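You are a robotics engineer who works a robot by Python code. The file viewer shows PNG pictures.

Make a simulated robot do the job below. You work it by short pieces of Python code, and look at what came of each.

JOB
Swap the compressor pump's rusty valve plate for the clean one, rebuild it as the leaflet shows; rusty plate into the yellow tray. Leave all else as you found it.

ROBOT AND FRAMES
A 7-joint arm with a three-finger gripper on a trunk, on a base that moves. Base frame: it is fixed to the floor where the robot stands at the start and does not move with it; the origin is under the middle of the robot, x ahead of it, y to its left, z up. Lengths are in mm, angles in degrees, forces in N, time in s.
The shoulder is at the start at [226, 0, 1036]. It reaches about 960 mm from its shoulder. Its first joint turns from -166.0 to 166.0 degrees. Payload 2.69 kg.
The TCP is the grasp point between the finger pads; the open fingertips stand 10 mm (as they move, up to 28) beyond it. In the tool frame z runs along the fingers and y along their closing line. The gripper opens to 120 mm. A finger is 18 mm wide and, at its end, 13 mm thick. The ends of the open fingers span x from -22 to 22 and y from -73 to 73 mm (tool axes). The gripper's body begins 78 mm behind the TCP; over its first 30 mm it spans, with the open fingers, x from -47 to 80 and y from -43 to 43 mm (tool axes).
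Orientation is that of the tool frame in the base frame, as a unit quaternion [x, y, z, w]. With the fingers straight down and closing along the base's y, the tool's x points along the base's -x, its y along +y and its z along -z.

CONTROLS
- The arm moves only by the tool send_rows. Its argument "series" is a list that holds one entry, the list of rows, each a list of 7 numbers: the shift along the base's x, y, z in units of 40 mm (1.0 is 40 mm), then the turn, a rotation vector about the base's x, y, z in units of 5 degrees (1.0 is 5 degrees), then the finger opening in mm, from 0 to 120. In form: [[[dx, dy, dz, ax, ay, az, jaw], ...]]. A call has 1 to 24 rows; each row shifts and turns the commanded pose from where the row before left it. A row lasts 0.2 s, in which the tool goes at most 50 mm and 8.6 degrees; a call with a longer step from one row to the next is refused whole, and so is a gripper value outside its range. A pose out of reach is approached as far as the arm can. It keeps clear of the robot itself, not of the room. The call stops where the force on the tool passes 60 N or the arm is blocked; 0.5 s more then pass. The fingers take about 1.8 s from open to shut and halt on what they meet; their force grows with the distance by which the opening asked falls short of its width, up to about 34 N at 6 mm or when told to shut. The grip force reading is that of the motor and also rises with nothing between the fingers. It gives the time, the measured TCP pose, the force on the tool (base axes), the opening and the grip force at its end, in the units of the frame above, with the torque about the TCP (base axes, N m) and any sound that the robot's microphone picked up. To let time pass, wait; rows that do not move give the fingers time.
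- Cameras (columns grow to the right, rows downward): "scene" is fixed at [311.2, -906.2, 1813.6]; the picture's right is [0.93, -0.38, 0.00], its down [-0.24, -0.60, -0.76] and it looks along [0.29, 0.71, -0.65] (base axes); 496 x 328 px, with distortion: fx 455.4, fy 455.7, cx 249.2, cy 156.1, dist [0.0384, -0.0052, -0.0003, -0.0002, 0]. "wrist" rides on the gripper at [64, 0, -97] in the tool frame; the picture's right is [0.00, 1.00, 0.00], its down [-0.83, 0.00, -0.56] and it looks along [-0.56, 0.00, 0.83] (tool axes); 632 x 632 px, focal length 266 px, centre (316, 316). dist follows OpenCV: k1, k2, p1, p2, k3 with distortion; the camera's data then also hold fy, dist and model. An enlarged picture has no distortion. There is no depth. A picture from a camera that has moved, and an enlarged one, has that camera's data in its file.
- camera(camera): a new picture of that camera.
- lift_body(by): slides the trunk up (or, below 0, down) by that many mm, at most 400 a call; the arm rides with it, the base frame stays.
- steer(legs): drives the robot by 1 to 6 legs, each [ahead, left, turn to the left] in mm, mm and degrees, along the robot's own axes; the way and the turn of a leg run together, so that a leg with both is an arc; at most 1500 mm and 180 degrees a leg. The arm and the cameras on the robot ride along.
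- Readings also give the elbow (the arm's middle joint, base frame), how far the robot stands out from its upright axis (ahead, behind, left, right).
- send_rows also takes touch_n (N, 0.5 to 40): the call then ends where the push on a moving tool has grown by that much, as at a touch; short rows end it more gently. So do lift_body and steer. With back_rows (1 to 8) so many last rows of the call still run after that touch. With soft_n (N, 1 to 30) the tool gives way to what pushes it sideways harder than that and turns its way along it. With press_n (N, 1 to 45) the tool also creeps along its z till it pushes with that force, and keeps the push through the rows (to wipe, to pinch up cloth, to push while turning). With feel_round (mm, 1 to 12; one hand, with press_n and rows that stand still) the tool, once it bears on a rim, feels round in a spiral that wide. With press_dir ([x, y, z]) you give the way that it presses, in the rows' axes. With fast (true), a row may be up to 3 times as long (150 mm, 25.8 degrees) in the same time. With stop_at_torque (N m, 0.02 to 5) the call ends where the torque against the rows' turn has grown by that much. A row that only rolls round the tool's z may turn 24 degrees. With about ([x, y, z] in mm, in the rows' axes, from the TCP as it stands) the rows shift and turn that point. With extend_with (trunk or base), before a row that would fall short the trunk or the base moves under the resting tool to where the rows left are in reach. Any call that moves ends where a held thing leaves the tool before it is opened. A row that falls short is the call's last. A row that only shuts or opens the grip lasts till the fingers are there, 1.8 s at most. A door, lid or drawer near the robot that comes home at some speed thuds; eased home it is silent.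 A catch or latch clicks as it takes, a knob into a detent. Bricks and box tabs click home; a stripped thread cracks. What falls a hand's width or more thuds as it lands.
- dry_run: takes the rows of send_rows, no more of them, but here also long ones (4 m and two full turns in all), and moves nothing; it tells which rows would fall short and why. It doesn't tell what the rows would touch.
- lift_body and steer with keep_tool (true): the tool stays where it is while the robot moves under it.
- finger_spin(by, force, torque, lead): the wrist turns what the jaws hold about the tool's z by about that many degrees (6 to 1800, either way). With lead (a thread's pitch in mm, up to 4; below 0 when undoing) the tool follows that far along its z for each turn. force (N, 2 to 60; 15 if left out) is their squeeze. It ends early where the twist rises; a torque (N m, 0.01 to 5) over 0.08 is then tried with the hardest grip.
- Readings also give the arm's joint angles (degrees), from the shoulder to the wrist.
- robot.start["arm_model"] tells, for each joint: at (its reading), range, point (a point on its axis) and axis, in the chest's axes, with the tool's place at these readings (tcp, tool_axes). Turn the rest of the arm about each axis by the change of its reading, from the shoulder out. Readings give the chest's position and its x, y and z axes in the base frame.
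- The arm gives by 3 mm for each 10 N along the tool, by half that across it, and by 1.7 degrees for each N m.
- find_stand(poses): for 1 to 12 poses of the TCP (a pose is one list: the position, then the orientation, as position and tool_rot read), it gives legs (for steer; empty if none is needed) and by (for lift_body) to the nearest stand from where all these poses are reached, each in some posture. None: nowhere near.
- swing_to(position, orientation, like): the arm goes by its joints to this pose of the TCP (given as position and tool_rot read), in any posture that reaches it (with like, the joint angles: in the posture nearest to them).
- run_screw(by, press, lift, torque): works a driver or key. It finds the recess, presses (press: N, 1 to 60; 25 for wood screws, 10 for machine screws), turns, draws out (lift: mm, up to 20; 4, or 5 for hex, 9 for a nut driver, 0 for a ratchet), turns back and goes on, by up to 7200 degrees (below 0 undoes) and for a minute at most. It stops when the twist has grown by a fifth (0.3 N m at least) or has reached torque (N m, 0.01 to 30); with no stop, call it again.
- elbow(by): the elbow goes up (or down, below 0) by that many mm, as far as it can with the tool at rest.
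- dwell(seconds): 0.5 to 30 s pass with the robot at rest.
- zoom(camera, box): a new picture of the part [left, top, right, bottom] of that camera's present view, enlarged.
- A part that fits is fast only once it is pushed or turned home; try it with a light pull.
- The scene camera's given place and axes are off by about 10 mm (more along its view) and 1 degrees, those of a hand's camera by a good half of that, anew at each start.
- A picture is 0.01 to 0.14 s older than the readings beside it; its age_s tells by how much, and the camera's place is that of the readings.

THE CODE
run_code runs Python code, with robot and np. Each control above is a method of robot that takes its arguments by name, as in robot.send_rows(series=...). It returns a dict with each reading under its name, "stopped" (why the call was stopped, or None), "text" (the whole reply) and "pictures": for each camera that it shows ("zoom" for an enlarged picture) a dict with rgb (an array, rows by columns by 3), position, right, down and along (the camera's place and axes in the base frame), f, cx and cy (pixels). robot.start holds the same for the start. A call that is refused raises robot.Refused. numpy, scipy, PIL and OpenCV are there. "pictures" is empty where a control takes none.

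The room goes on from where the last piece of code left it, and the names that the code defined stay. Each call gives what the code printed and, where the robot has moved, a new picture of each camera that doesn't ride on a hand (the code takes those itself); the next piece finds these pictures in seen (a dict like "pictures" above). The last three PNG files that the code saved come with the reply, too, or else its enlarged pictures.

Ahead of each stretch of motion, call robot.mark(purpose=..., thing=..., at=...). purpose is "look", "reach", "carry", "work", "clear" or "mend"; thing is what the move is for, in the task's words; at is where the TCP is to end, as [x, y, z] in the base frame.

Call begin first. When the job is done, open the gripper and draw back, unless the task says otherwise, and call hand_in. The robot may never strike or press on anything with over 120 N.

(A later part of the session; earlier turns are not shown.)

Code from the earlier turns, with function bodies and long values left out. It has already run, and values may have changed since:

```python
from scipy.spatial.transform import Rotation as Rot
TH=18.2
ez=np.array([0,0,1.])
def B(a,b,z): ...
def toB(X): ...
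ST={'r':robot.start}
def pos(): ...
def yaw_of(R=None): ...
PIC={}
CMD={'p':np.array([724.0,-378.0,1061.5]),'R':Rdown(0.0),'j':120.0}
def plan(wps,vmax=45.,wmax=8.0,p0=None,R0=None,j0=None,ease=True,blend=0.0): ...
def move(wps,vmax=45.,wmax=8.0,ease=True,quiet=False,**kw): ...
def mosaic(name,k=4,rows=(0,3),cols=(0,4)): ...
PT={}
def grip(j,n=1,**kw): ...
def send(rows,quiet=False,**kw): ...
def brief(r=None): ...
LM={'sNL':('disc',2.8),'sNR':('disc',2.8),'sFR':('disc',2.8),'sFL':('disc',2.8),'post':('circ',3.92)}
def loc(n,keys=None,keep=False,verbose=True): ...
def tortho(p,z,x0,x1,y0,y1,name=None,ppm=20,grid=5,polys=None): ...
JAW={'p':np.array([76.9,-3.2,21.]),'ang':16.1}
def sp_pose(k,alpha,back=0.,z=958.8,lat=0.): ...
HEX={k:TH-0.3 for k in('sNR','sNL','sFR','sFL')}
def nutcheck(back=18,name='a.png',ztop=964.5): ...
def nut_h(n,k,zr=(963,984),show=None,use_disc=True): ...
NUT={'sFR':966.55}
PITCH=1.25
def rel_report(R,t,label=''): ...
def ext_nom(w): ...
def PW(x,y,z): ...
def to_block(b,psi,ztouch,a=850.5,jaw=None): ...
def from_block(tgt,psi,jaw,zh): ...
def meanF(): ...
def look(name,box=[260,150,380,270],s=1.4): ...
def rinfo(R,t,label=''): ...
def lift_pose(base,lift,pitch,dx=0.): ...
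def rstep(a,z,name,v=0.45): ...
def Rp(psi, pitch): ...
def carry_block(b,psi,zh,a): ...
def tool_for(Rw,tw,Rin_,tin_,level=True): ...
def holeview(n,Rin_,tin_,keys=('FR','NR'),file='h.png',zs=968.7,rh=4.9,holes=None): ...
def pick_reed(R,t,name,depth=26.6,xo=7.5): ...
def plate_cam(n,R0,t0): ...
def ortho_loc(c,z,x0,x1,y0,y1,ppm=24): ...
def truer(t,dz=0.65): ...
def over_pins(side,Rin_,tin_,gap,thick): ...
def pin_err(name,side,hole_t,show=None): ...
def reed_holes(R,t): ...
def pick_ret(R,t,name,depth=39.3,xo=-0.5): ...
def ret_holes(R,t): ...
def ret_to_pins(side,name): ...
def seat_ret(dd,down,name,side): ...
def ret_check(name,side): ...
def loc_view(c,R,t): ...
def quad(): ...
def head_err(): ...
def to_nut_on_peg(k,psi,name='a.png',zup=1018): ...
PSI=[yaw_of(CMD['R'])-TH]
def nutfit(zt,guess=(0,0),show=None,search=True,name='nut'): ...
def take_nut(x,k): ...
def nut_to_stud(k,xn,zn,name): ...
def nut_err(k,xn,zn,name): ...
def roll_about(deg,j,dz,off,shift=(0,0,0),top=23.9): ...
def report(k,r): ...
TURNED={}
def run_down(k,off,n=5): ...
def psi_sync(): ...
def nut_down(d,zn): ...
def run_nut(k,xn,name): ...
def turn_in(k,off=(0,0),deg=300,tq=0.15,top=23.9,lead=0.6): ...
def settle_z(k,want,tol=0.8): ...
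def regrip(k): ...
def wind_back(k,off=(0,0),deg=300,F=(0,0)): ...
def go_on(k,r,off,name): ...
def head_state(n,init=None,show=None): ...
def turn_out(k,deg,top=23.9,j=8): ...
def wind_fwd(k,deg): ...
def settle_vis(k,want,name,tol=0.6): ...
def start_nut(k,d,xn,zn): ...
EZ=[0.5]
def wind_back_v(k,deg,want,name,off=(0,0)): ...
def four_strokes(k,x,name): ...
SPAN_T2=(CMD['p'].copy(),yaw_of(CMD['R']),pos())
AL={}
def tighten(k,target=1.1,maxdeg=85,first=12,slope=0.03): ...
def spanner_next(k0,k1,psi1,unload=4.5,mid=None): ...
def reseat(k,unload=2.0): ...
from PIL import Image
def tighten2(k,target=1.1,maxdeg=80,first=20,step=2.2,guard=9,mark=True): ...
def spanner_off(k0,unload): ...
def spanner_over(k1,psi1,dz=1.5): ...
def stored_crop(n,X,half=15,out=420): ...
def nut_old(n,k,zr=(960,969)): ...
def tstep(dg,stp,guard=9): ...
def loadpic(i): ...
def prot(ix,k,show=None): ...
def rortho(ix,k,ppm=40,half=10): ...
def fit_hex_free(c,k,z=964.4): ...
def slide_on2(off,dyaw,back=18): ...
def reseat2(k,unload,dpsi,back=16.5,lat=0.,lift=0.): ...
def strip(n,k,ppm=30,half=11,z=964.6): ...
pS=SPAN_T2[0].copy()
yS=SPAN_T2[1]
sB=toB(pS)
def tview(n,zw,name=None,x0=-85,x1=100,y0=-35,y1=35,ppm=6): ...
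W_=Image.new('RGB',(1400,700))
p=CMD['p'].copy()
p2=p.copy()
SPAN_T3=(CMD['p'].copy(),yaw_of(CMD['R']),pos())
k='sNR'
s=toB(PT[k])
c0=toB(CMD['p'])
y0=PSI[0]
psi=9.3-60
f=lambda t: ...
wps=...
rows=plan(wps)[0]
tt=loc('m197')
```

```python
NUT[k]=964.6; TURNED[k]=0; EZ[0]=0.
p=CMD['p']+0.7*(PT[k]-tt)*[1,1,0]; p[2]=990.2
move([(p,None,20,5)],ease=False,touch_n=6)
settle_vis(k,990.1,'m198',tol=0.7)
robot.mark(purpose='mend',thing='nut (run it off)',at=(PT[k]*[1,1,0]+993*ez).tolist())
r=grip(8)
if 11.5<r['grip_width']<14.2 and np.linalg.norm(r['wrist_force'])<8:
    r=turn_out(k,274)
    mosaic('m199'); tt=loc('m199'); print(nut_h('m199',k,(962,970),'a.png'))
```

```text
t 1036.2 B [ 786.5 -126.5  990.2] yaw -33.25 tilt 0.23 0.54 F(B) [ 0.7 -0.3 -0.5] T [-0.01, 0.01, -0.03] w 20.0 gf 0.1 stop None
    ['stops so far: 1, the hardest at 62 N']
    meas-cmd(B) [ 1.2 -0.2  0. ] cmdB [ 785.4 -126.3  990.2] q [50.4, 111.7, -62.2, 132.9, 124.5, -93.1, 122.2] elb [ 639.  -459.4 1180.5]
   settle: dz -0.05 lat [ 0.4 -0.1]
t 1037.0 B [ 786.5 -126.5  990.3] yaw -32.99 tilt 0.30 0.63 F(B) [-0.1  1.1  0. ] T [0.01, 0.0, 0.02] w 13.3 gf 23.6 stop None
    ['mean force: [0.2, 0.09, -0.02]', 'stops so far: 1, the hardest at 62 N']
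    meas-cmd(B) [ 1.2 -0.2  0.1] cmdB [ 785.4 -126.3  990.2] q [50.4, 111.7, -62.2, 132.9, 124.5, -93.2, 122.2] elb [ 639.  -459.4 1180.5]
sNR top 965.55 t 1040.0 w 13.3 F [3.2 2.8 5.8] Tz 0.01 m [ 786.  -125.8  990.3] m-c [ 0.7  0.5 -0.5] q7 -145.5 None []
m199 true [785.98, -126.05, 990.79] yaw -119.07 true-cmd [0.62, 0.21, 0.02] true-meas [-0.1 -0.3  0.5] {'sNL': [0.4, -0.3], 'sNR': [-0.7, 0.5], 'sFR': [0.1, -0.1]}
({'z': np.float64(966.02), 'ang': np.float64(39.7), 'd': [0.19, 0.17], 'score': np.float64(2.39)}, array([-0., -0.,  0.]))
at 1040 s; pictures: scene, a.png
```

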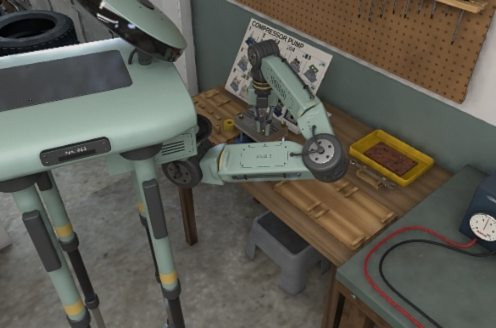

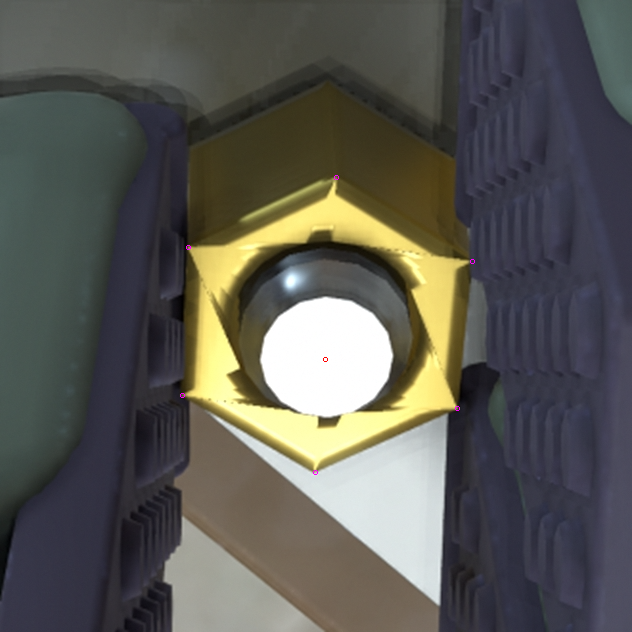

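```python
def turn_out2(k,deg,pull=0.,lead=1.0):
    rows=roll_about(deg,8,lead*PITCH*deg/360,(0,0)); rows[-1][2]+=pull/40
    r=send(rows,quiet=True); PSI[0]+=deg; NUT[k]+=PITCH*deg/360; TURNED[k]-=deg; report(k,r); return r
def wind_fwd2(k,deg,name,want=None):
    want=want or max(990.2,NUT[k]+22.5); F=ST['r']['wrist_force']
    r=send([[0,0,0,0,0,0,20.]]+roll_about(-deg,20,want-EZ[0]-CMD['p'][2],(0,0),[F[0]*.15,F[1]*.15,0]),quiet=True); PSI[0]-=deg
    if r['stopped']: brief(); return False
    settle_vis(k,want,name,tol=0.9 if NUT[k]<966.3 else 1.5); EZ[0]=0.5*EZ[0]+0.5*(pos()[2]-CMD['p'][2]); r=grip(8,quiet=True)
    ok=(11.5<r['grip_width']<14.2) and np.linalg.norm(r['wrist_force'])<8
    if not ok: brief()
    return ok
for i in range(3):
    if not wind_fwd2(k,301 if i==0 else 300,'m200'): break
    r=turn_out2(k,300)
    if r['stopped'] or not(11.5<r['grip_width']<14.2) or np.linalg.norm(r['wrist_force'])>10: break
mosaic('m201'); tt=loc('m201'); print(nut_h('m201',k,(964,973),'a.png'),TURNED[k])
```

```text
settle: dz -2.00 lat [ 0.7 -0.3]
   settle: dz 0.25 lat [1.1 0.3]
sNR top 966.59 t 1049.1 w 13.2 F [-1.2 -0.2  0.5] Tz 0.0 m [ 787.2 -125.1  991.5] m-c [ 1.4  0.7 -1.3] q7 -145.5 None []
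   settle: dz -0.69 lat [-0.6 -0.8]
sNR top 967.63 t 1057.1 w 11.9 F [-0.2  0.2 -0.8] Tz -0.01 m [ 786.3 -125.7  990.3] m-c [ 0.6  0.2 -1.5] q7 -144.6 None []
   settle: dz -1.16 lat [-0.5  0.7]
sNR top 968.68 t 1065.2 w 11.8 F [-2.6 -0.2 -0.6] Tz -0.02 m [ 784.6 -125.9  991.2] m-c [-1.  -0.  -0.7] q7 -145.8 None []
m201 true [785.4, -126.04, 990.14] yaw -120.93 true-cmd [-0.23, -0.19, -1.76] true-meas [ 0.8 -0.2 -1.1] {'sNL': [0.2, -0.2], 'sNR': [0.3, -0.2], 'sFR': [-0.2, 0.1]}
({'z': np.float64(967.45), 'ang': np.float64(41.1), 'd': [-0.2, -0.36], 'score': np.float64(2.38)}, array([-0.1, -0. ,  0. ])) -1174
at 1065 s; pictures: scene, a.png
```

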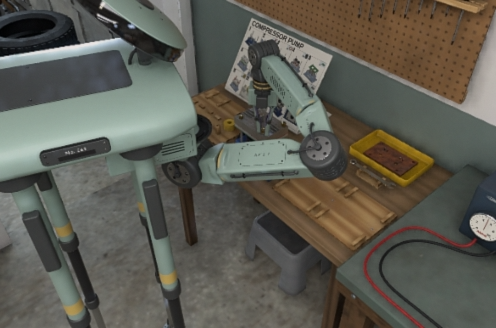

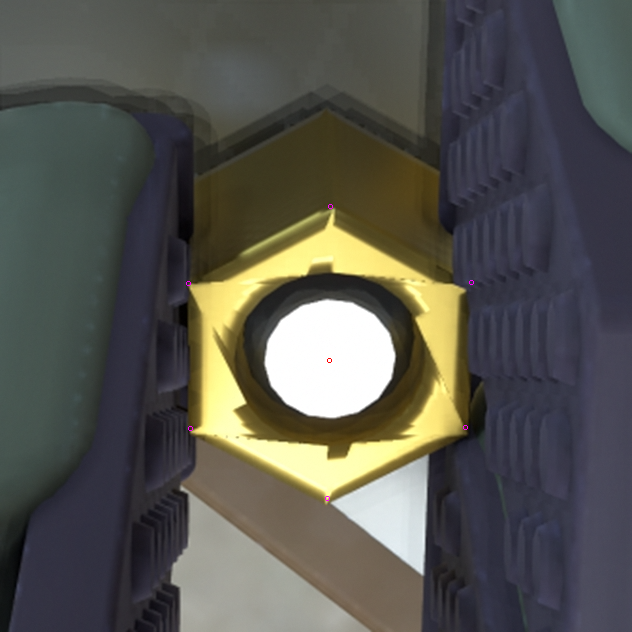

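```python
for i in range(2):
    if not wind_fwd2(k,300,'m200'): break
    r=turn_out2(k,300,pull=2.0)
    if r['stopped'] or not(11.5<r['grip_width']<14.2) or np.linalg.norm(r['wrist_force'])>12: break
    mosaic('m202'); tt=loc('m202',keys=[q for q in LM if q!=k]); print(nut_h('m202',k,(966,976),'a.png',use_disc=False),TURNED[k])
    if r['wrist_force'][2]>-2.0: break
```

```text
settle: dz -1.24 lat [0.1 0.1]
Traceback (most recent call last):
  File "code283", line 3, in <module>
    r=turn_out2(k,300,pull=2.0)
  File "code282", line 3, in turn_out2
    r=send(rows,quiet=True); PSI[0]+=deg; NUT[k]+=PITCH*deg/360; TURNED[k]-=deg; report(k,r); return r
  File "code25", line 9, in send
    r=upd(robot.send_rows(series=[ch],**kw))
          ~~~~~~~~~~~~~~~^^^^^^^^^^^^^^^^^^
Refused: row 14 steps farther than a row can; nothing moved
at 1070 s; pictures: scene, 3710_zoom.png, 3711_zoom.png, 3712_zoom.png
```

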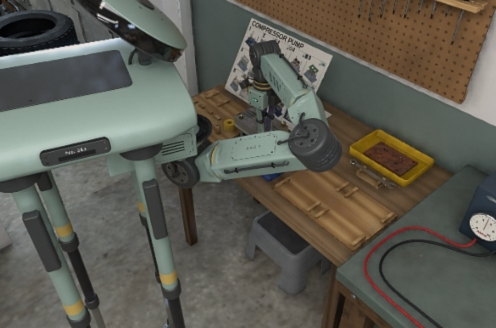

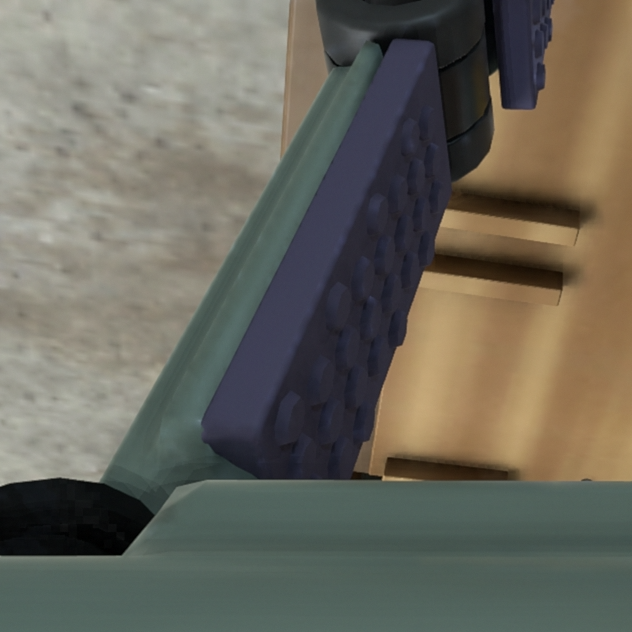

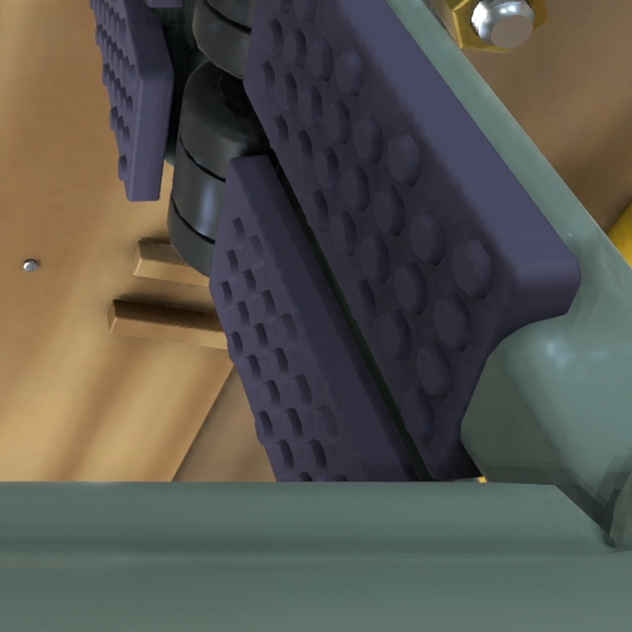

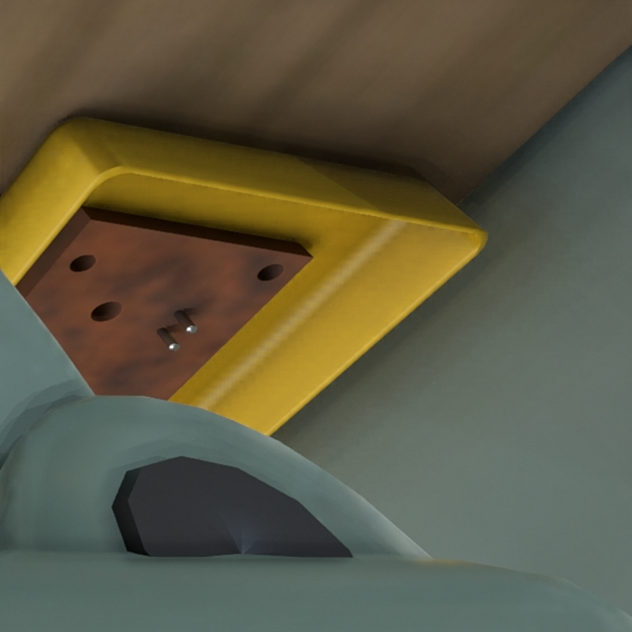

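```python
def turn_out2(k,deg,pull=0.,lead=1.0):
    rows=roll_about(deg,8,lead*PITCH*deg/360,(0,0))
    if pull: rows.append([0,0,pull/40,0,0,0,8.])
    r=send(rows,quiet=True); PSI[0]+=deg; NUT[k]+=PITCH*deg/360; TURNED[k]-=deg; report(k,r); return r
r=turn_out2(k,300,pull=2.0)
mosaic('m202'); tt=loc('m202',keys=[q for q in LM if q!=k]); print(nut_h('m202',k,(966,976),'a.png',use_disc=False),TURNED[k])
```

```text
sNR top 969.72 t 1072.8 w 11.9 F [-0.3 -0.3 -0.1] Tz 0.01 m [ 785.3 -126.3  993.1] m-c [ 0.1 -0.4 -2.1] q7 -144.8 None []
m202 true [785.64, -126.24, 993.32] yaw -120.00 true-cmd [0.4, -0.36, -1.85] true-meas [0.3 0.1 0.2] {'sNL': [0.0, -0.0], 'sFR': [-0.1, -0.1]}
({'z': np.float64(971.15), 'ang': np.float64(41.5), 'd': [0.29, -0.33], 'score': np.float64(2.25)}, None) -1474
at 1073 s; pictures: scene, a.png
```

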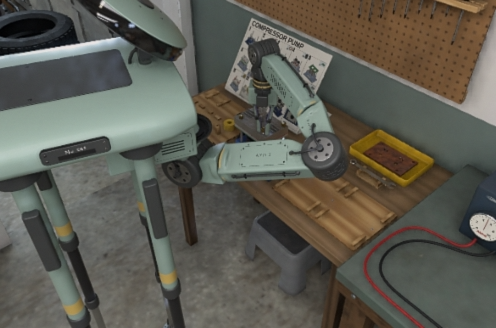

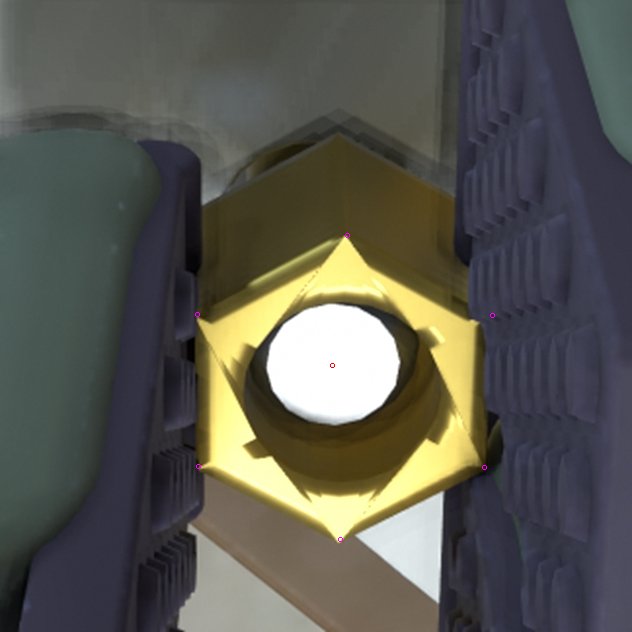

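```python
pTop=CMD['p'].copy(); z_meas0=pos()[2]
robot.mark(purpose='mend',thing='nut (lift it clear)',at=(CMD['p']+11.5*ez).tolist())
r=move([(CMD['p']+11.5*ez,None,None,4)],ease=False,touch_n=6)
zn=993.32-971.15
xn=nutfit(zn,(0,0),show='b.png')
d_,dm=nut_err(k,xn,zn,'m203')
```

```text
t 1073.8 B [ 787.1 -127.5 1006.3] yaw -120.16 tilt 0.72 -0.08 F(B) [ 0.4 -0.7 -0.7] T [0.0, -0.02, 0.0] w 11.9 gf 19.8 stop None
    ['stops so far: 1, the hardest at 62 N']
    meas-cmd(B) [ 1.8 -1.6 -0.4] cmdB [ 785.2 -125.9 1006.7] q [44.5, 103.6, -57.3, 131.7, 121.8, -103.5, -144.9] elb [ 678.9 -453.1 1138.1]
nut at tool -0.14 0.78 turned -8.6 score 0.82
m203 true [786.09, -126.57, 1005.19] yaw -120.17 true-cmd [0.85, -0.7, -1.48] true-meas [-1.   0.9 -1.1] {'sNL': [0.1, -0.1], 'sFR': [-0.4, -0.1]}
stud top from nut bottom (tool): seen [ 0.1 -0.9  2.4] by readings [-0.  -2.3  3.4]
at 1074 s; pictures: scene, b.png, a.png
```

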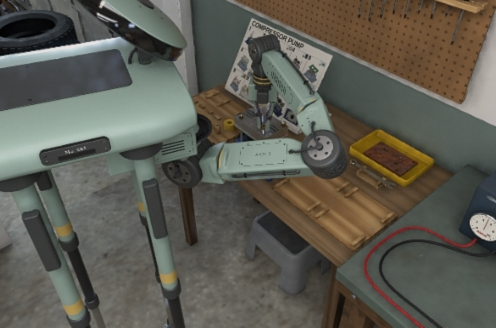

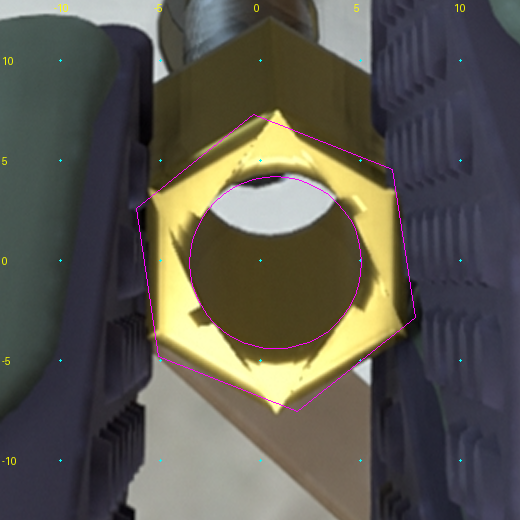

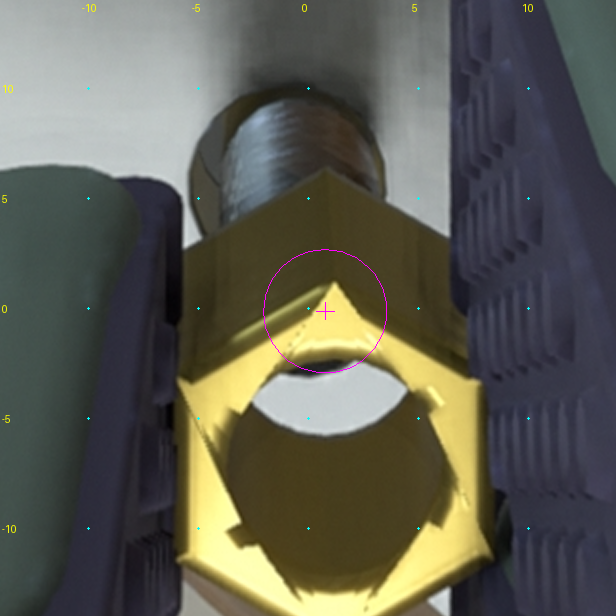

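```python
robot.mark(purpose='carry',thing='nut (onto its stud again)',at=(PT[k]*[1,1,0]+992*ez).tolist())
r=nut_down(d_,zn)
mosaic('m204'); tt=loc('m204',keys=[q for q in LM if q!=k]); x2=nutfit(zn,xn[:2],show='b.png'); print('nut top',tt[2]-zn)
```

```text
t 1076.0 B [ 786.3 -124.4  991. ] yaw -120.16 tilt 0.74 -0.20 F(B) [0.9 0.1 0.4] T [0.02, -0.02, 0.0] w 11.9 gf 19.9 stop stopped in row 8: the force on the tool changed by as much as was asked; the commanded pose now lies on the row's line, as far along as the tool got
    ['stops so far: 1, the hardest at 62 N']
    meas-cmd(B) [1.5 0.9 0. ] cmdB [ 784.8 -125.3  991. ] q [44.7, 102.9, -59.0, 133.2, 120.4, -102.3, -144.6] elb [ 673.1 -461.6 1134.5]
nut top about 968.8299999999999
m204 true [785.42, -125.97, 991.5] yaw -120.24 true-cmd [0.65, -0.69, 0.5] true-meas [-0.9 -1.6  0.5] {'sNL': [-0.1, -0.1], 'sFR': [-0.1, 0.2]}
nut at tool 0.04 0.78 turned -1.9 score 0.90
nut top 969.3347259606142
at 1076 s; pictures: scene, b.png
```

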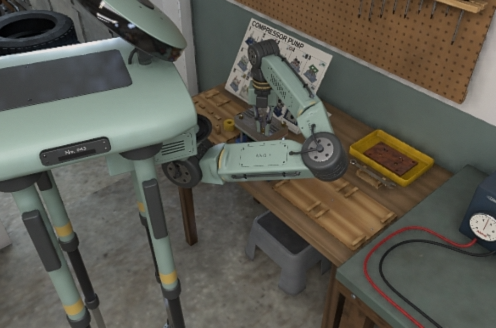

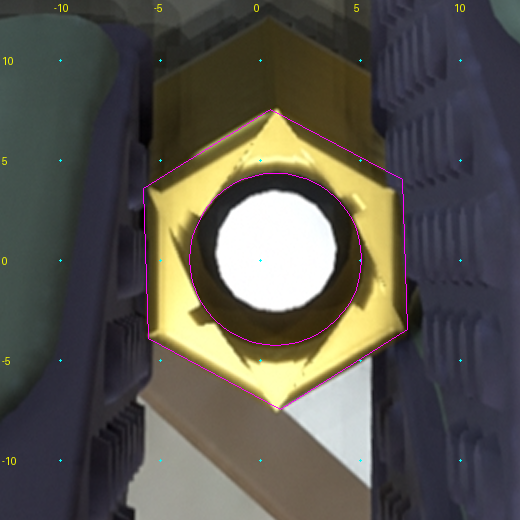

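```python
psi_sync(); EZ[0]=0.
four_strokes(k,x2,'m205')
```

```text
sNR top 968.96 t 1079.7 w 11.9 F [ 2.  -2.8  2.7] Tz 0.0 m [ 785.6 -126.6  990.4] m-c [ 0.7 -0.6  0.7] q7 148.5 None []
   settle: dz 0.33 lat [1.  0.1]
sNR top 967.92 t 1088.4 w 13.1 F [ 3.2 -2.7 -0.6] Tz 0.02 m [ 786.3 -127.   991. ] m-c [ 1.  -0.5 -0.3] q7 149.2 None []
   settle: dz 1.30 lat [-0.8 -0.5]
sNR top 966.88 t 1096.7 w 13.1 F [-1.8  2.7  0. ] Tz 0.0 m [ 785.8 -125.7  990.7] m-c [-0.   1.3  0.5] q7 148.9 None []
   settle: dz 2.03 lat [-0.9  0. ]
   settle: dz 1.25 lat [-0.5 -0. ]
sNR top 965.83 t 1105.6 w 11.9 F [-3.5  3.2 -0.5] Tz 0.01 m [ 785.6 -126.6  990.9] m-c [ 0.7 -0.1  3.4] q7 149.4 None []
m205 true [785.37, -126.99, 990.46] yaw -60.00 true-cmd [0.5, -0.49, 2.93] true-meas [-0.2 -0.4 -0.4] {'sFR': [-0.1, -0.2]}
({'z': np.float64(966.14), 'ang': np.float64(43.1), 'd': [-0.24, 0.23], 'score': np.float64(2.2)}, None) [np.float64(-77.70000000000005)] {'sFR': 1503, 'sNR': 1200, 'sFL': 1453.8, 'sNL': 1438.9}
at 1106 s; pictures: scene, a.png
```

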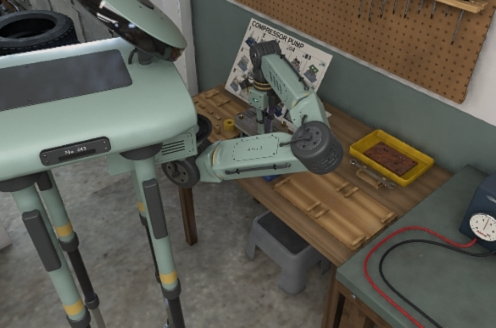

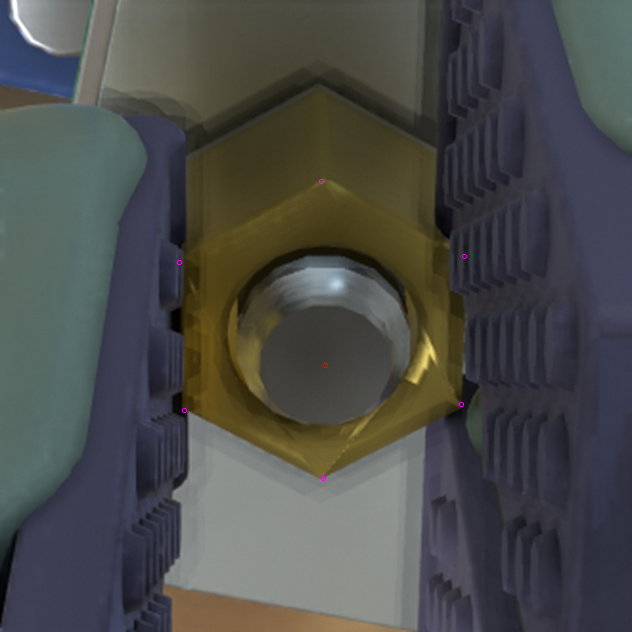

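```python
NUT[k]=965.6
if wind_back_v(k,300,990.3,'m206'):
    r=turn_in(k,deg=300,tq=0.13,top=15)
    psi_sync(); mosaic('m207'); tt=loc('m207'); print(nut_h('m207',k,(962,968),'a.png'),PSI,TURNED)
```

```text
settle: dz 1.81 lat [1.7 0.4]
   settle: dz 0.06 lat [ 0.3 -0. ]
sNR top 964.77 t 1115.8 w 12.0 F [-0.   0.2 -0.3] Tz -0.09 m [ 786.1 -126.9  989.2] m-c [0. 0. 0.] q7 94.4 stopped in row 19: the torque grew by the amount asked; the commanded pose is now the measured one []
m207 true [786.2, -127.65, 989.41] yaw -5.28 true-cmd [0.1, -0.78, 0.21] true-meas [ 0.1 -0.8  0.2] {'sNL': [-0.0, 1.0], 'sNR': [-0.5, -0.4], 'sFL': [0.4, -0.7]}
({'z': np.float64(965.49), 'ang': np.float64(34.6), 'd': [-0.68, 0.24], 'score': np.float64(2.22)}, array([ 0.2, -0.3,  0. ])) [np.float64(-23.47401531857107)] {'sFR': 1503, 'sNR': 1439.4, 'sFL': 1453.8, 'sNL': 1438.9}
at 1116 s; pictures: scene, a.png
```

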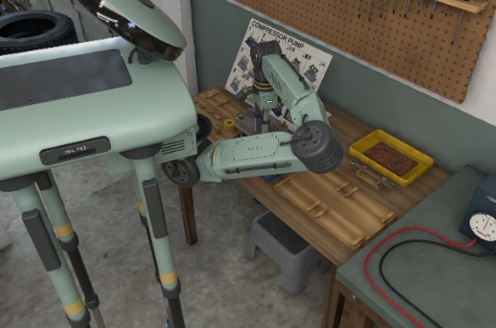

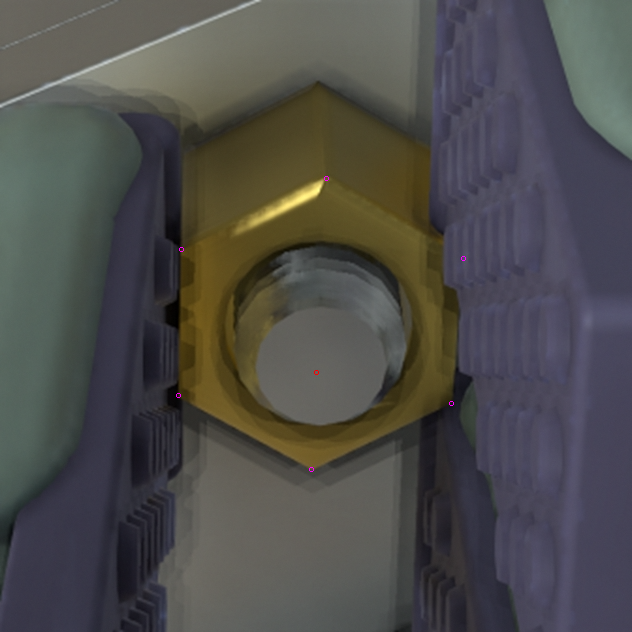

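```python
robot.mark(purpose='clear',thing='nut',at=(CMD['p']+25*ez).tolist())
grip(21,quiet=True); mosaic('m208'); loc('m208'); print(nut_h('m208',k,(962,968),'b.png'))
pS=SPAN_T3[0].copy(); yS=107.8; psi_sync(); c0=toB(CMD['p']); sB=toB(pS); y0=PSI[0]; f=lambda t: TH+y0+t*(yS-TH-y0)
wps=[(B(c0[0],c0[1],1012),None,None,14),(B(880,-280,1005),f(.5),26),(B(sB[0]-10,sB[1]+6,895),f(.98)),(B(sB[0],sB[1],853),yS,None,16)]
rows=plan(wps)[0]; print(len(rows),robot.dry_run(series=[rows[:24]])['text'])
robot.mark(purpose='reach',thing='spanner',at=pS.tolist())
move(wps); psi_sync(); mosaic('m209')
W_=Image.new('RGB',(1400,700))
for i_,n_ in enumerate(['m209','m196']): W_.paste(Image.fromarray(PIC[n_]['rgb'][0:1800,364:2164]).resize((700,700),Image.LANCZOS),(700*i_,0))
W_.save('a.png')
```

```text
m208 true [786.15, -127.65, 989.35] yaw -5.14 true-cmd [0.05, -0.77, 0.15] true-meas [ 0.2 -0.7  0.3] {'sNL': [-1.0, 0.2], 'sNR': [-0.1, -0.2], 'sFL': [1.6, -0.0]}
({'z': np.float64(965.4), 'ang': np.float64(35.3), 'd': [-0.48, 0.14], 'score': np.float64(2.39)}, array([ 0.1, -0.2,  0. ]))
20 every row is in reach
t 1120.9 B [1024.4 -381.   854.5] yaw 107.66 tilt -0.21 -0.29 F(B) [-0.7 -0.6 -0.7] T [0.01, 0.0, 0.02] w 25.7 gf 0.1 stop None
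    ['stops so far: 1, the hardest at 62 N']
    meas-cmd(B) [1.7 1.2 1.5] cmdB [1022.7 -382.2  853. ] q [46.7, 93.9, -86.0, 85.2, 93.3, -94.6, -69.1] elb [ 676.3 -471.3 1061.3]
at 1121 s; pictures: scene, b.png, a.png
```

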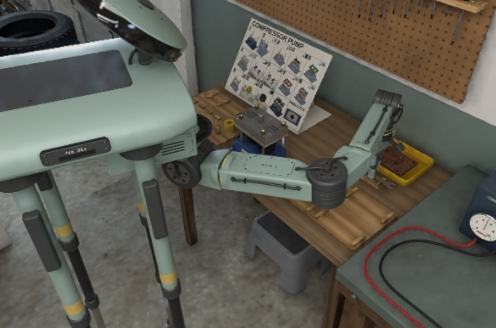

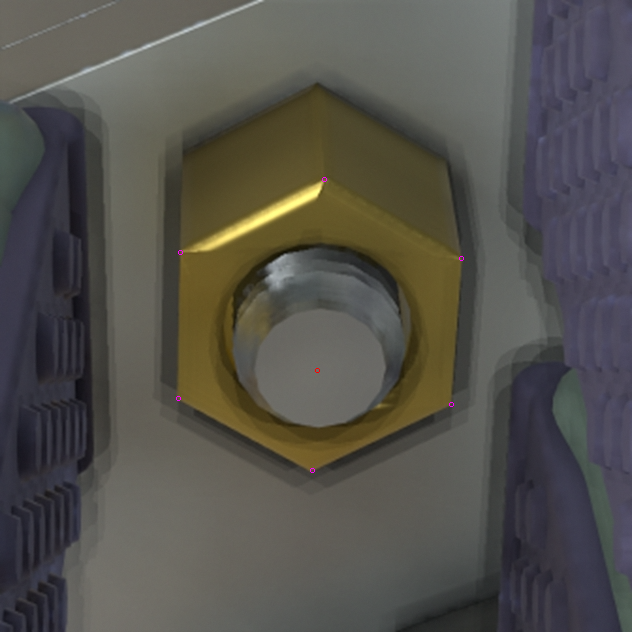

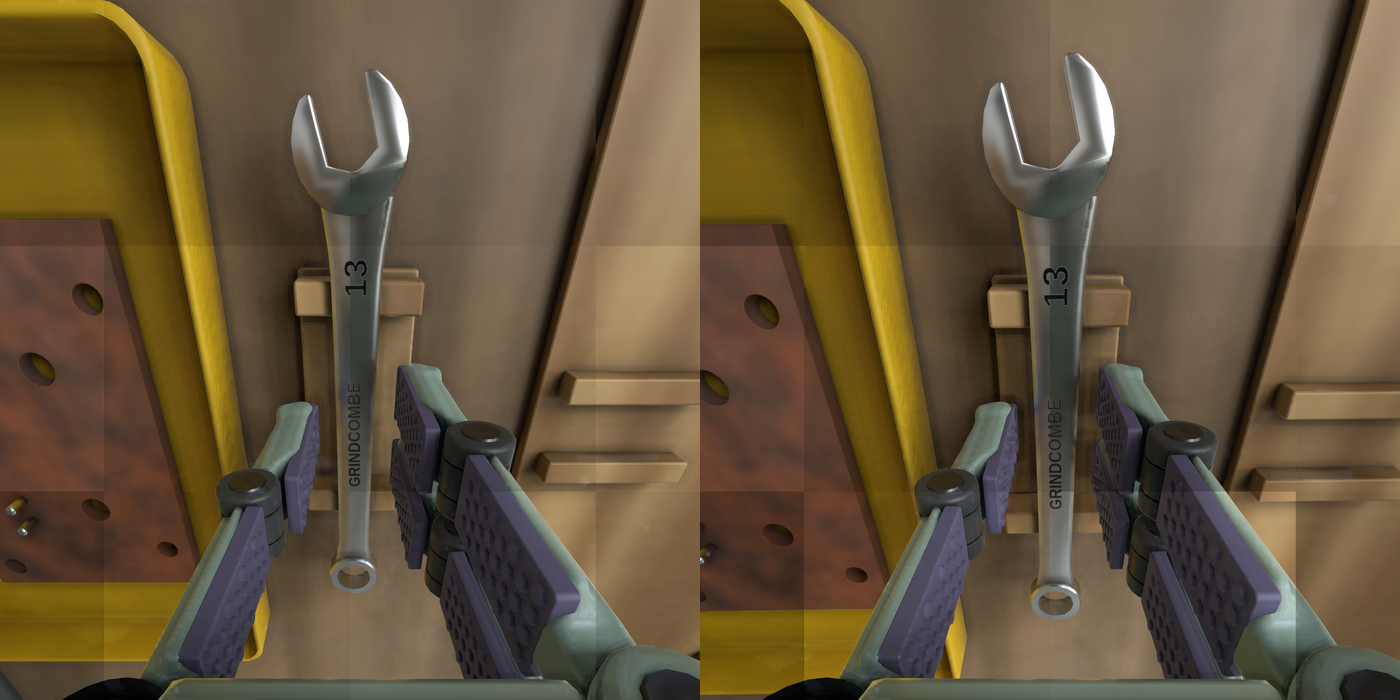

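```python
p=CMD['p']+B(-0.5,-0.9,0); p[2]=839.5
r=move([(p,None,None,6)],ease=False)
r=grip(0)
SPAN_T3=(CMD['p'].copy(),yaw_of(CMD['R']),pos())
robot.mark(purpose='carry',thing='spanner (to the near-right nut)',at=sp_pose('sNR',TH+35.3+360,18)[0].tolist())
if 12.5<r['grip_width']<14.5:
    r=move([(CMD['p']+28*ez,None,None,14)],ease=False)
zz=robot.zoom(camera='wrist',box=[230,0,400,170])['pictures']['zoom']
a_=tortho(zz,17.3,62,98,-22,14,'a.png',20); tortho(loadpic(3389),17.3,62,98,-22,14,'b.png',20) if False else None
```

```text
t 1121.8 B [1022.6 -384.8  840.7] yaw 108.14 tilt -0.21 -0.29 F(B) [0.4 0.5 0.3] T [0.0, -0.03, -0.01] w 25.7 gf 0.1 stop None
    ['stops so far: 1, the hardest at 62 N']
    meas-cmd(B) [ 0.3 -1.7  1.2] cmdB [1022.2 -383.1  839.5] q [47.0, 92.7, -86.6, 85.6, 92.3, -93.8, -69.5] elb [ 675.8 -475.1 1051.3]
t 1122.8 B [1022.5 -384.8  840.5] yaw 108.14 tilt -0.21 -0.29 F(B) [-0.4 -0.1  0.7] T [0.03, -0.01, -0.02] w 13.5 gf 34.3 stop None
    ['mean force: [-0.03, -0.22, 0.03]', 'stops so far: 1, the hardest at 62 N']
    meas-cmd(B) [ 0.2 -1.7  1. ] cmdB [1022.2 -383.1  839.5] q [47.0, 92.7, -86.6, 85.7, 92.3, -93.8, -69.5] elb [ 675.8 -475.1 1051.3]
t 1123.7 B [1024.  -382.7  869. ] yaw 108.14 tilt -0.19 -0.13 F(B) [ 0.9 -0.1 -0.3] T [0.01, -0.03, 0.03] w 13.5 gf 34.0 stop None
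    ['stops so far: 1, the hardest at 62 N']
    meas-cmd(B) [1.8 0.5 1.5] cmdB [1022.2 -383.1  867.5] q [46.7, 94.4, -84.4, 84.8, 93.7, -96.2, -69.7] elb [ 676.6 -472.9 1063.4]
at 1124 s; pictures: scene, a.png
```

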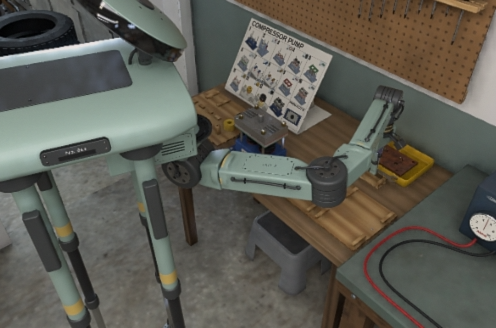

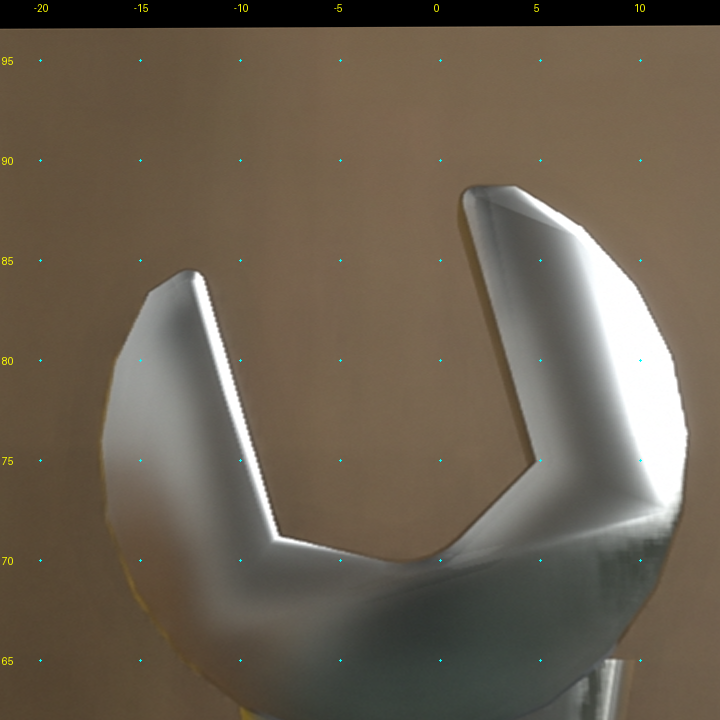

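```python
JAW['p']=np.array([78.55,-3.25,21.]); JAW['ang']=16.1
psi1=35.5-JAW['ang']+180+0.7; AL[k]=TH+psi1+180+JAW['ang']; p,y=sp_pose(k,AL[k],17.5); p[2]+=1.8; p+=B(-0.9,0.6,0); s_=toB(p); c0=toB(CMD['p']); y0=psi_sync(); f=lambda t: TH+y0+t*(psi1-y0)
wps=[(B(c0[0]-10,c0[1]+6,895),None),(B(850,-290,1012),f(.45)),(B(s_[0]+8,s_[1]-6,1014),f(.97)),(p+12*ez,y,None,14),(p,y,None,8)]
rows=plan(wps)[0]; t=robot.dry_run(series=[rows[:24]])['text']; print(len(rows),t,s_)
if 'every row' in t:
    robot.mark(purpose='reach',thing='nut (spanner on)',at=sp_pose(k,AL[k],0)[0].tolist())
    move(wps); PSI[0]=psi1; zz=nutcheck(17.5)
```

```text
19 every row is in reach [ 698.7 -166.3  981.6]
t 1127.8 B [ 699.8 -166.2  983. ] yaw -141.46 tilt 0.34 0.01 F(B) [-0.7  0.2 -1.7] T [-0.01, 0.01, 0.01] w 13.5 gf 34.2 stop None
    ['stops so far: 1, the hardest at 62 N']
    meas-cmd(B) [1.1 0.1 1.4] cmdB [ 698.7 -166.3  981.6] q [60.4, 101.3, -49.7, 146.4, 130.2, -100.8, -124.6] elb [ 586.6 -499.3 1128.3]
at 1128 s; pictures: scene, a.png
```

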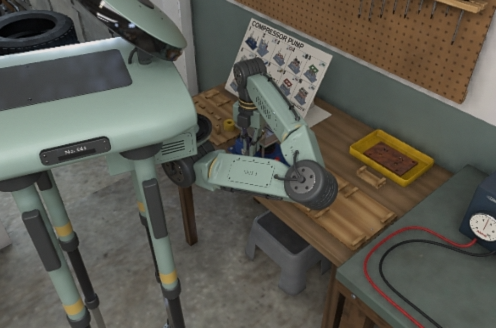

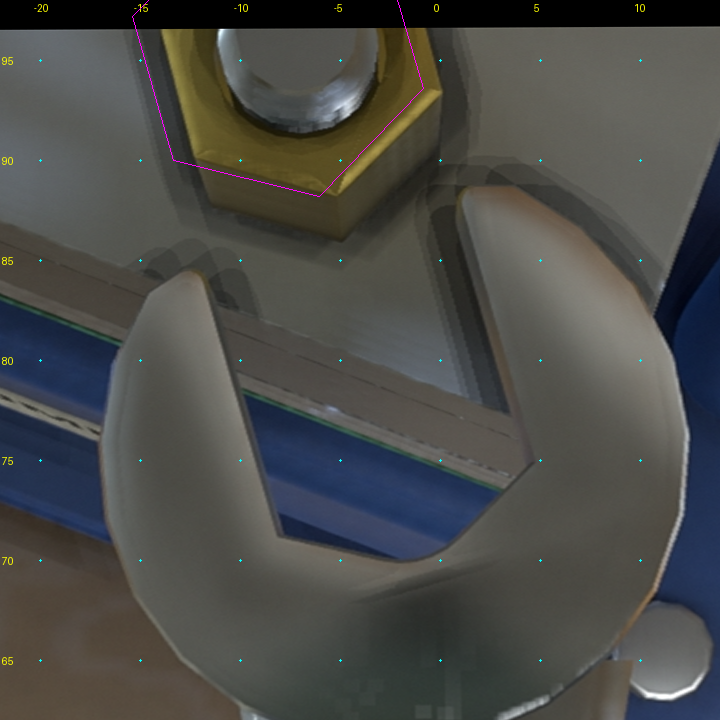

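```python
a=np.radians(-JAW['ang']); d=np.array([np.cos(a),np.sin(a),0])
off=np.array([0.3,0.8,0]); lat=off-d*(off@d)
p1=CMD['p']+CMD['R'].apply(lat+2.5*d)-0.8*ez; p3=CMD['p']+CMD['R'].apply(off+17.5*d)-0.8*ez
r=move([(p1,None,None,2.8),(p3,None,None,4.0)],ease=False,touch_n=8); psi_sync()
zz=nutcheck(0,'b.png')
if not r['stopped'] and np.linalg.norm(r['wrist_force'])<5:
    c=CMD['p']+CMD['R'].apply(JAW['p']+[0.4,0,0])
    robot.mark(purpose='work',thing='nut (tighten with the spanner)',at=(c+Rot.from_euler('z',-66,degrees=True).apply(CMD['p']-c)).tolist())
    T,st_=tstep(24,2.4,8)
    if T<0.9 and not st_: T,st_=tstep(22,2.4,8)
    if T<0.95 and not st_: T,st_=tstep(float(np.clip((1.12-T)/0.017,3,22)),2.2,8)
    zz=nutcheck(0)
```

```text
t 1129.2 B [ 713.7 -156.2  983.1] yaw -141.57 tilt 0.34 0.01 F(B) [ 0.8 -0.1 -0.8] T [-0.01, -0.02, -0.03] w 13.5 gf 33.2 stop None
    ['stops so far: 1, the hardest at 62 N']
    meas-cmd(B) [0.3 0.4 2.3] cmdB [ 713.4 -156.6  980.8] q [57.4, 102.5, -52.1, 144.5, 128.2, -99.9, -123.8] elb [ 603.8 -491.2 1131.9]
psi 176.1 (meas 176.9) T nut 0.61 [-0.2 -5.3  1.2] [-0.03, -0.15, 0.19] w 13.5 None []
psi 154.1 (meas 155.0) T nut 0.81 [-0.  -6.5  1.8] [-0.22, -0.18, 0.34] w 13.5 None []
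psi 136.0 (meas 137.4) T nut 1.13 [-3.4 -7.9  0. ] [-0.13, -0.07, 0.47] w 13.5 None []
at 1137 s; pictures: scene, b.png, a.png
```

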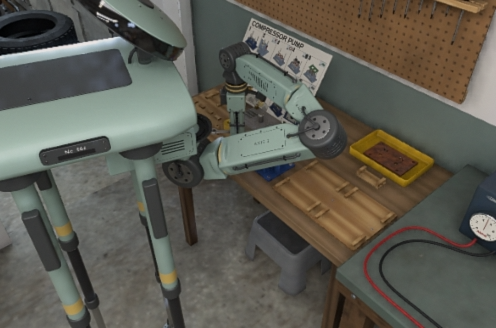

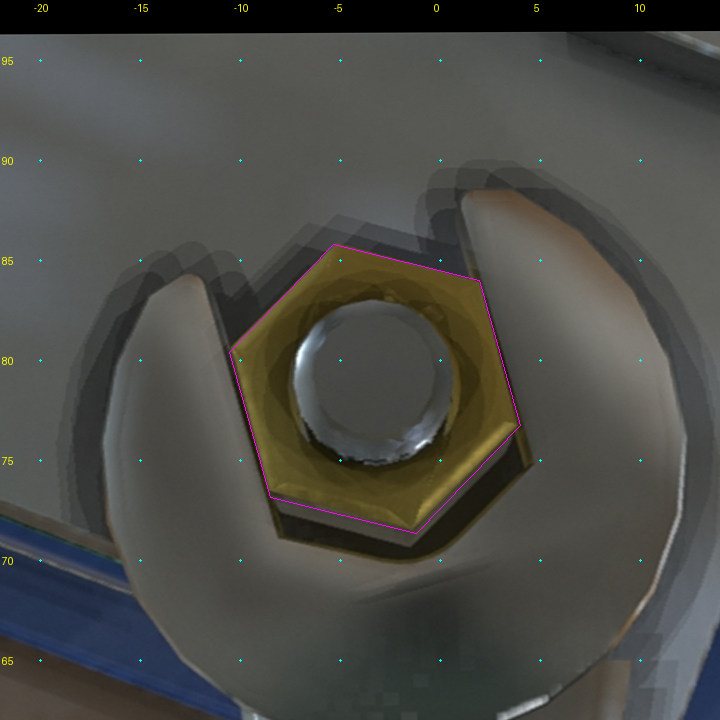

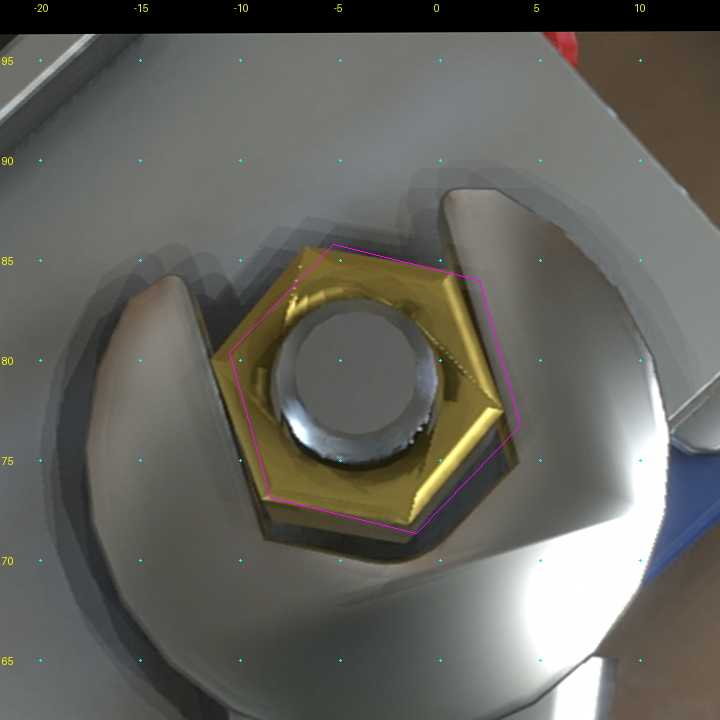

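```python
AL[k]=TH+PSI[0]+180+JAW['ang']
ok=spanner_off('sNR',4.5); print(HEX)
if ok: zz=spanner_over('sFR',4.2-JAW['ang']+60,dz=1.0)
```

```text
left on nut: -0.00
t 1138.2 B [707.8 -73.3 981.6] yaw 159.13 tilt 0.46 -0.12 F(B) [-0.9 -0.4 -0.8] T [0.01, -0.01, -0.02] w 13.5 gf 34.2 stop None
    ['stops so far: 1, the hardest at 62 N']
{'sNR': np.float64(36.92195648297269), 'sNL': np.float64(42.82494846997412), 'sFR': 4.199999999999974, 'sFL': np.float64(25.54476824709056)}
18 every row is in reach [920.2 -61.2 980.8]
t 1142.1 B [918.9 -61.8 982.3] yaw 66.49 tilt -0.08 -0.14 F(B) [-0.3 -0.4 -1.1] T [0.05, -0.02, 0.01] w 13.5 gf 33.2 stop None
    ['stops so far: 1, the hardest at 62 N']
    meas-cmd(B) [-1.4 -0.6  1.5] cmdB [920.2 -61.2 980.8] q [26.9, 109.3, -75.6, 108.7, 113.1, -96.9, 19.0] elb [ 756.1 -376.3 1161.4]
at 1142 s; pictures: scene, a.png
```

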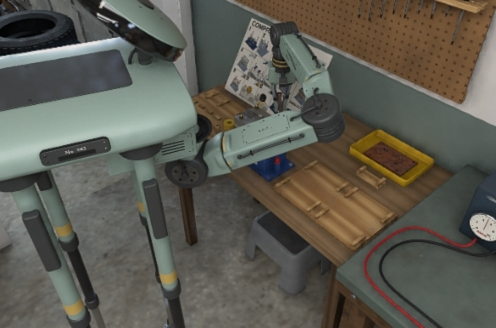

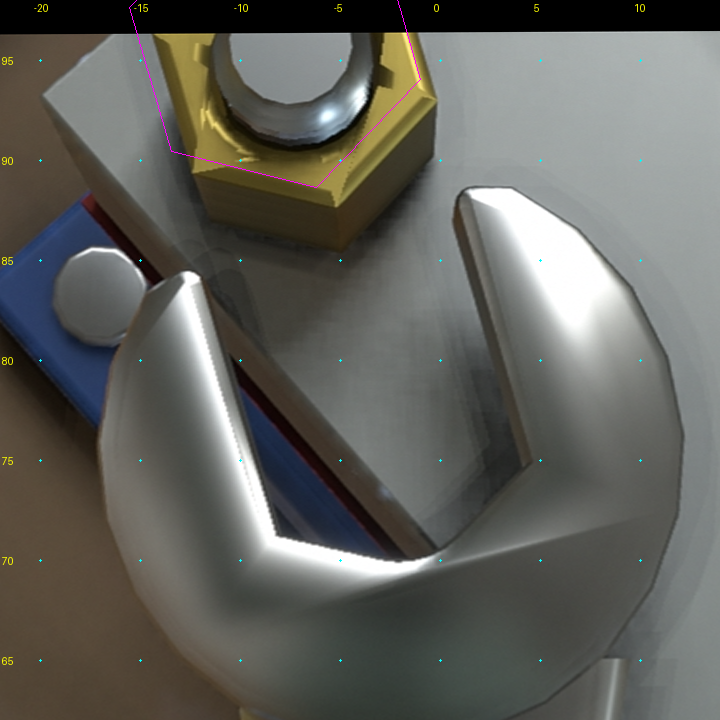

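```python
off=np.array([-0.65,1.0,0]); lat=off-d*(off@d)
p1=CMD['p']+CMD['R'].apply(lat+2.5*d)-0.5*ez; p3=CMD['p']+CMD['R'].apply(off+18*d)-0.5*ez
r=move([(p1,None,None,2.8),(p3,None,None,4.0)],ease=False,touch_n=8); psi_sync()
zz=nutcheck(0,'b.png')
if not r['stopped'] and np.linalg.norm(r['wrist_force'])<5:
    c=CMD['p']+CMD['R'].apply(JAW['p']+[0.2,0,0])
    robot.mark(purpose='work',thing='nut (tighten with the spanner)',at=(c+Rot.from_euler('z',-13,degrees=True).apply(CMD['p']-c)).tolist())
    T,st_=tstep(12,1.8,14)
    if T<1.05 and not st_: T,st_=tstep(float(np.clip((1.15-T)/0.017,3,22)),2.0,8)
    zz=nutcheck(0)
```

```text
t 1143.5 B [911.8 -76.1 980.3] yaw 66.59 tilt -0.08 -0.14 F(B) [ 0.4 -0.1 -1.2] T [0.0, -0.02, 0.0] w 13.5 gf 34.2 stop None
    ['stops so far: 1, the hardest at 62 N']
    meas-cmd(B) [-0.3  0.2  0. ] cmdB [912.1 -76.3 980.3] q [29.6, 108.7, -74.5, 110.8, 113.2, -97.3, 18.6] elb [ 744.4 -390.2 1160.5]
psi 36.1 (meas 37.0) T nut 0.69 [-4.4  2.8 -0.7] [0.02, -0.02, 0.3] w 13.5 None []
psi 14.1 (meas 15.3) T nut 1.11 [-1.8  6.1 -3.4] [0.06, 0.02, 0.61] w 13.5 None []
at 1148 s; pictures: scene, b.png, a.png
```

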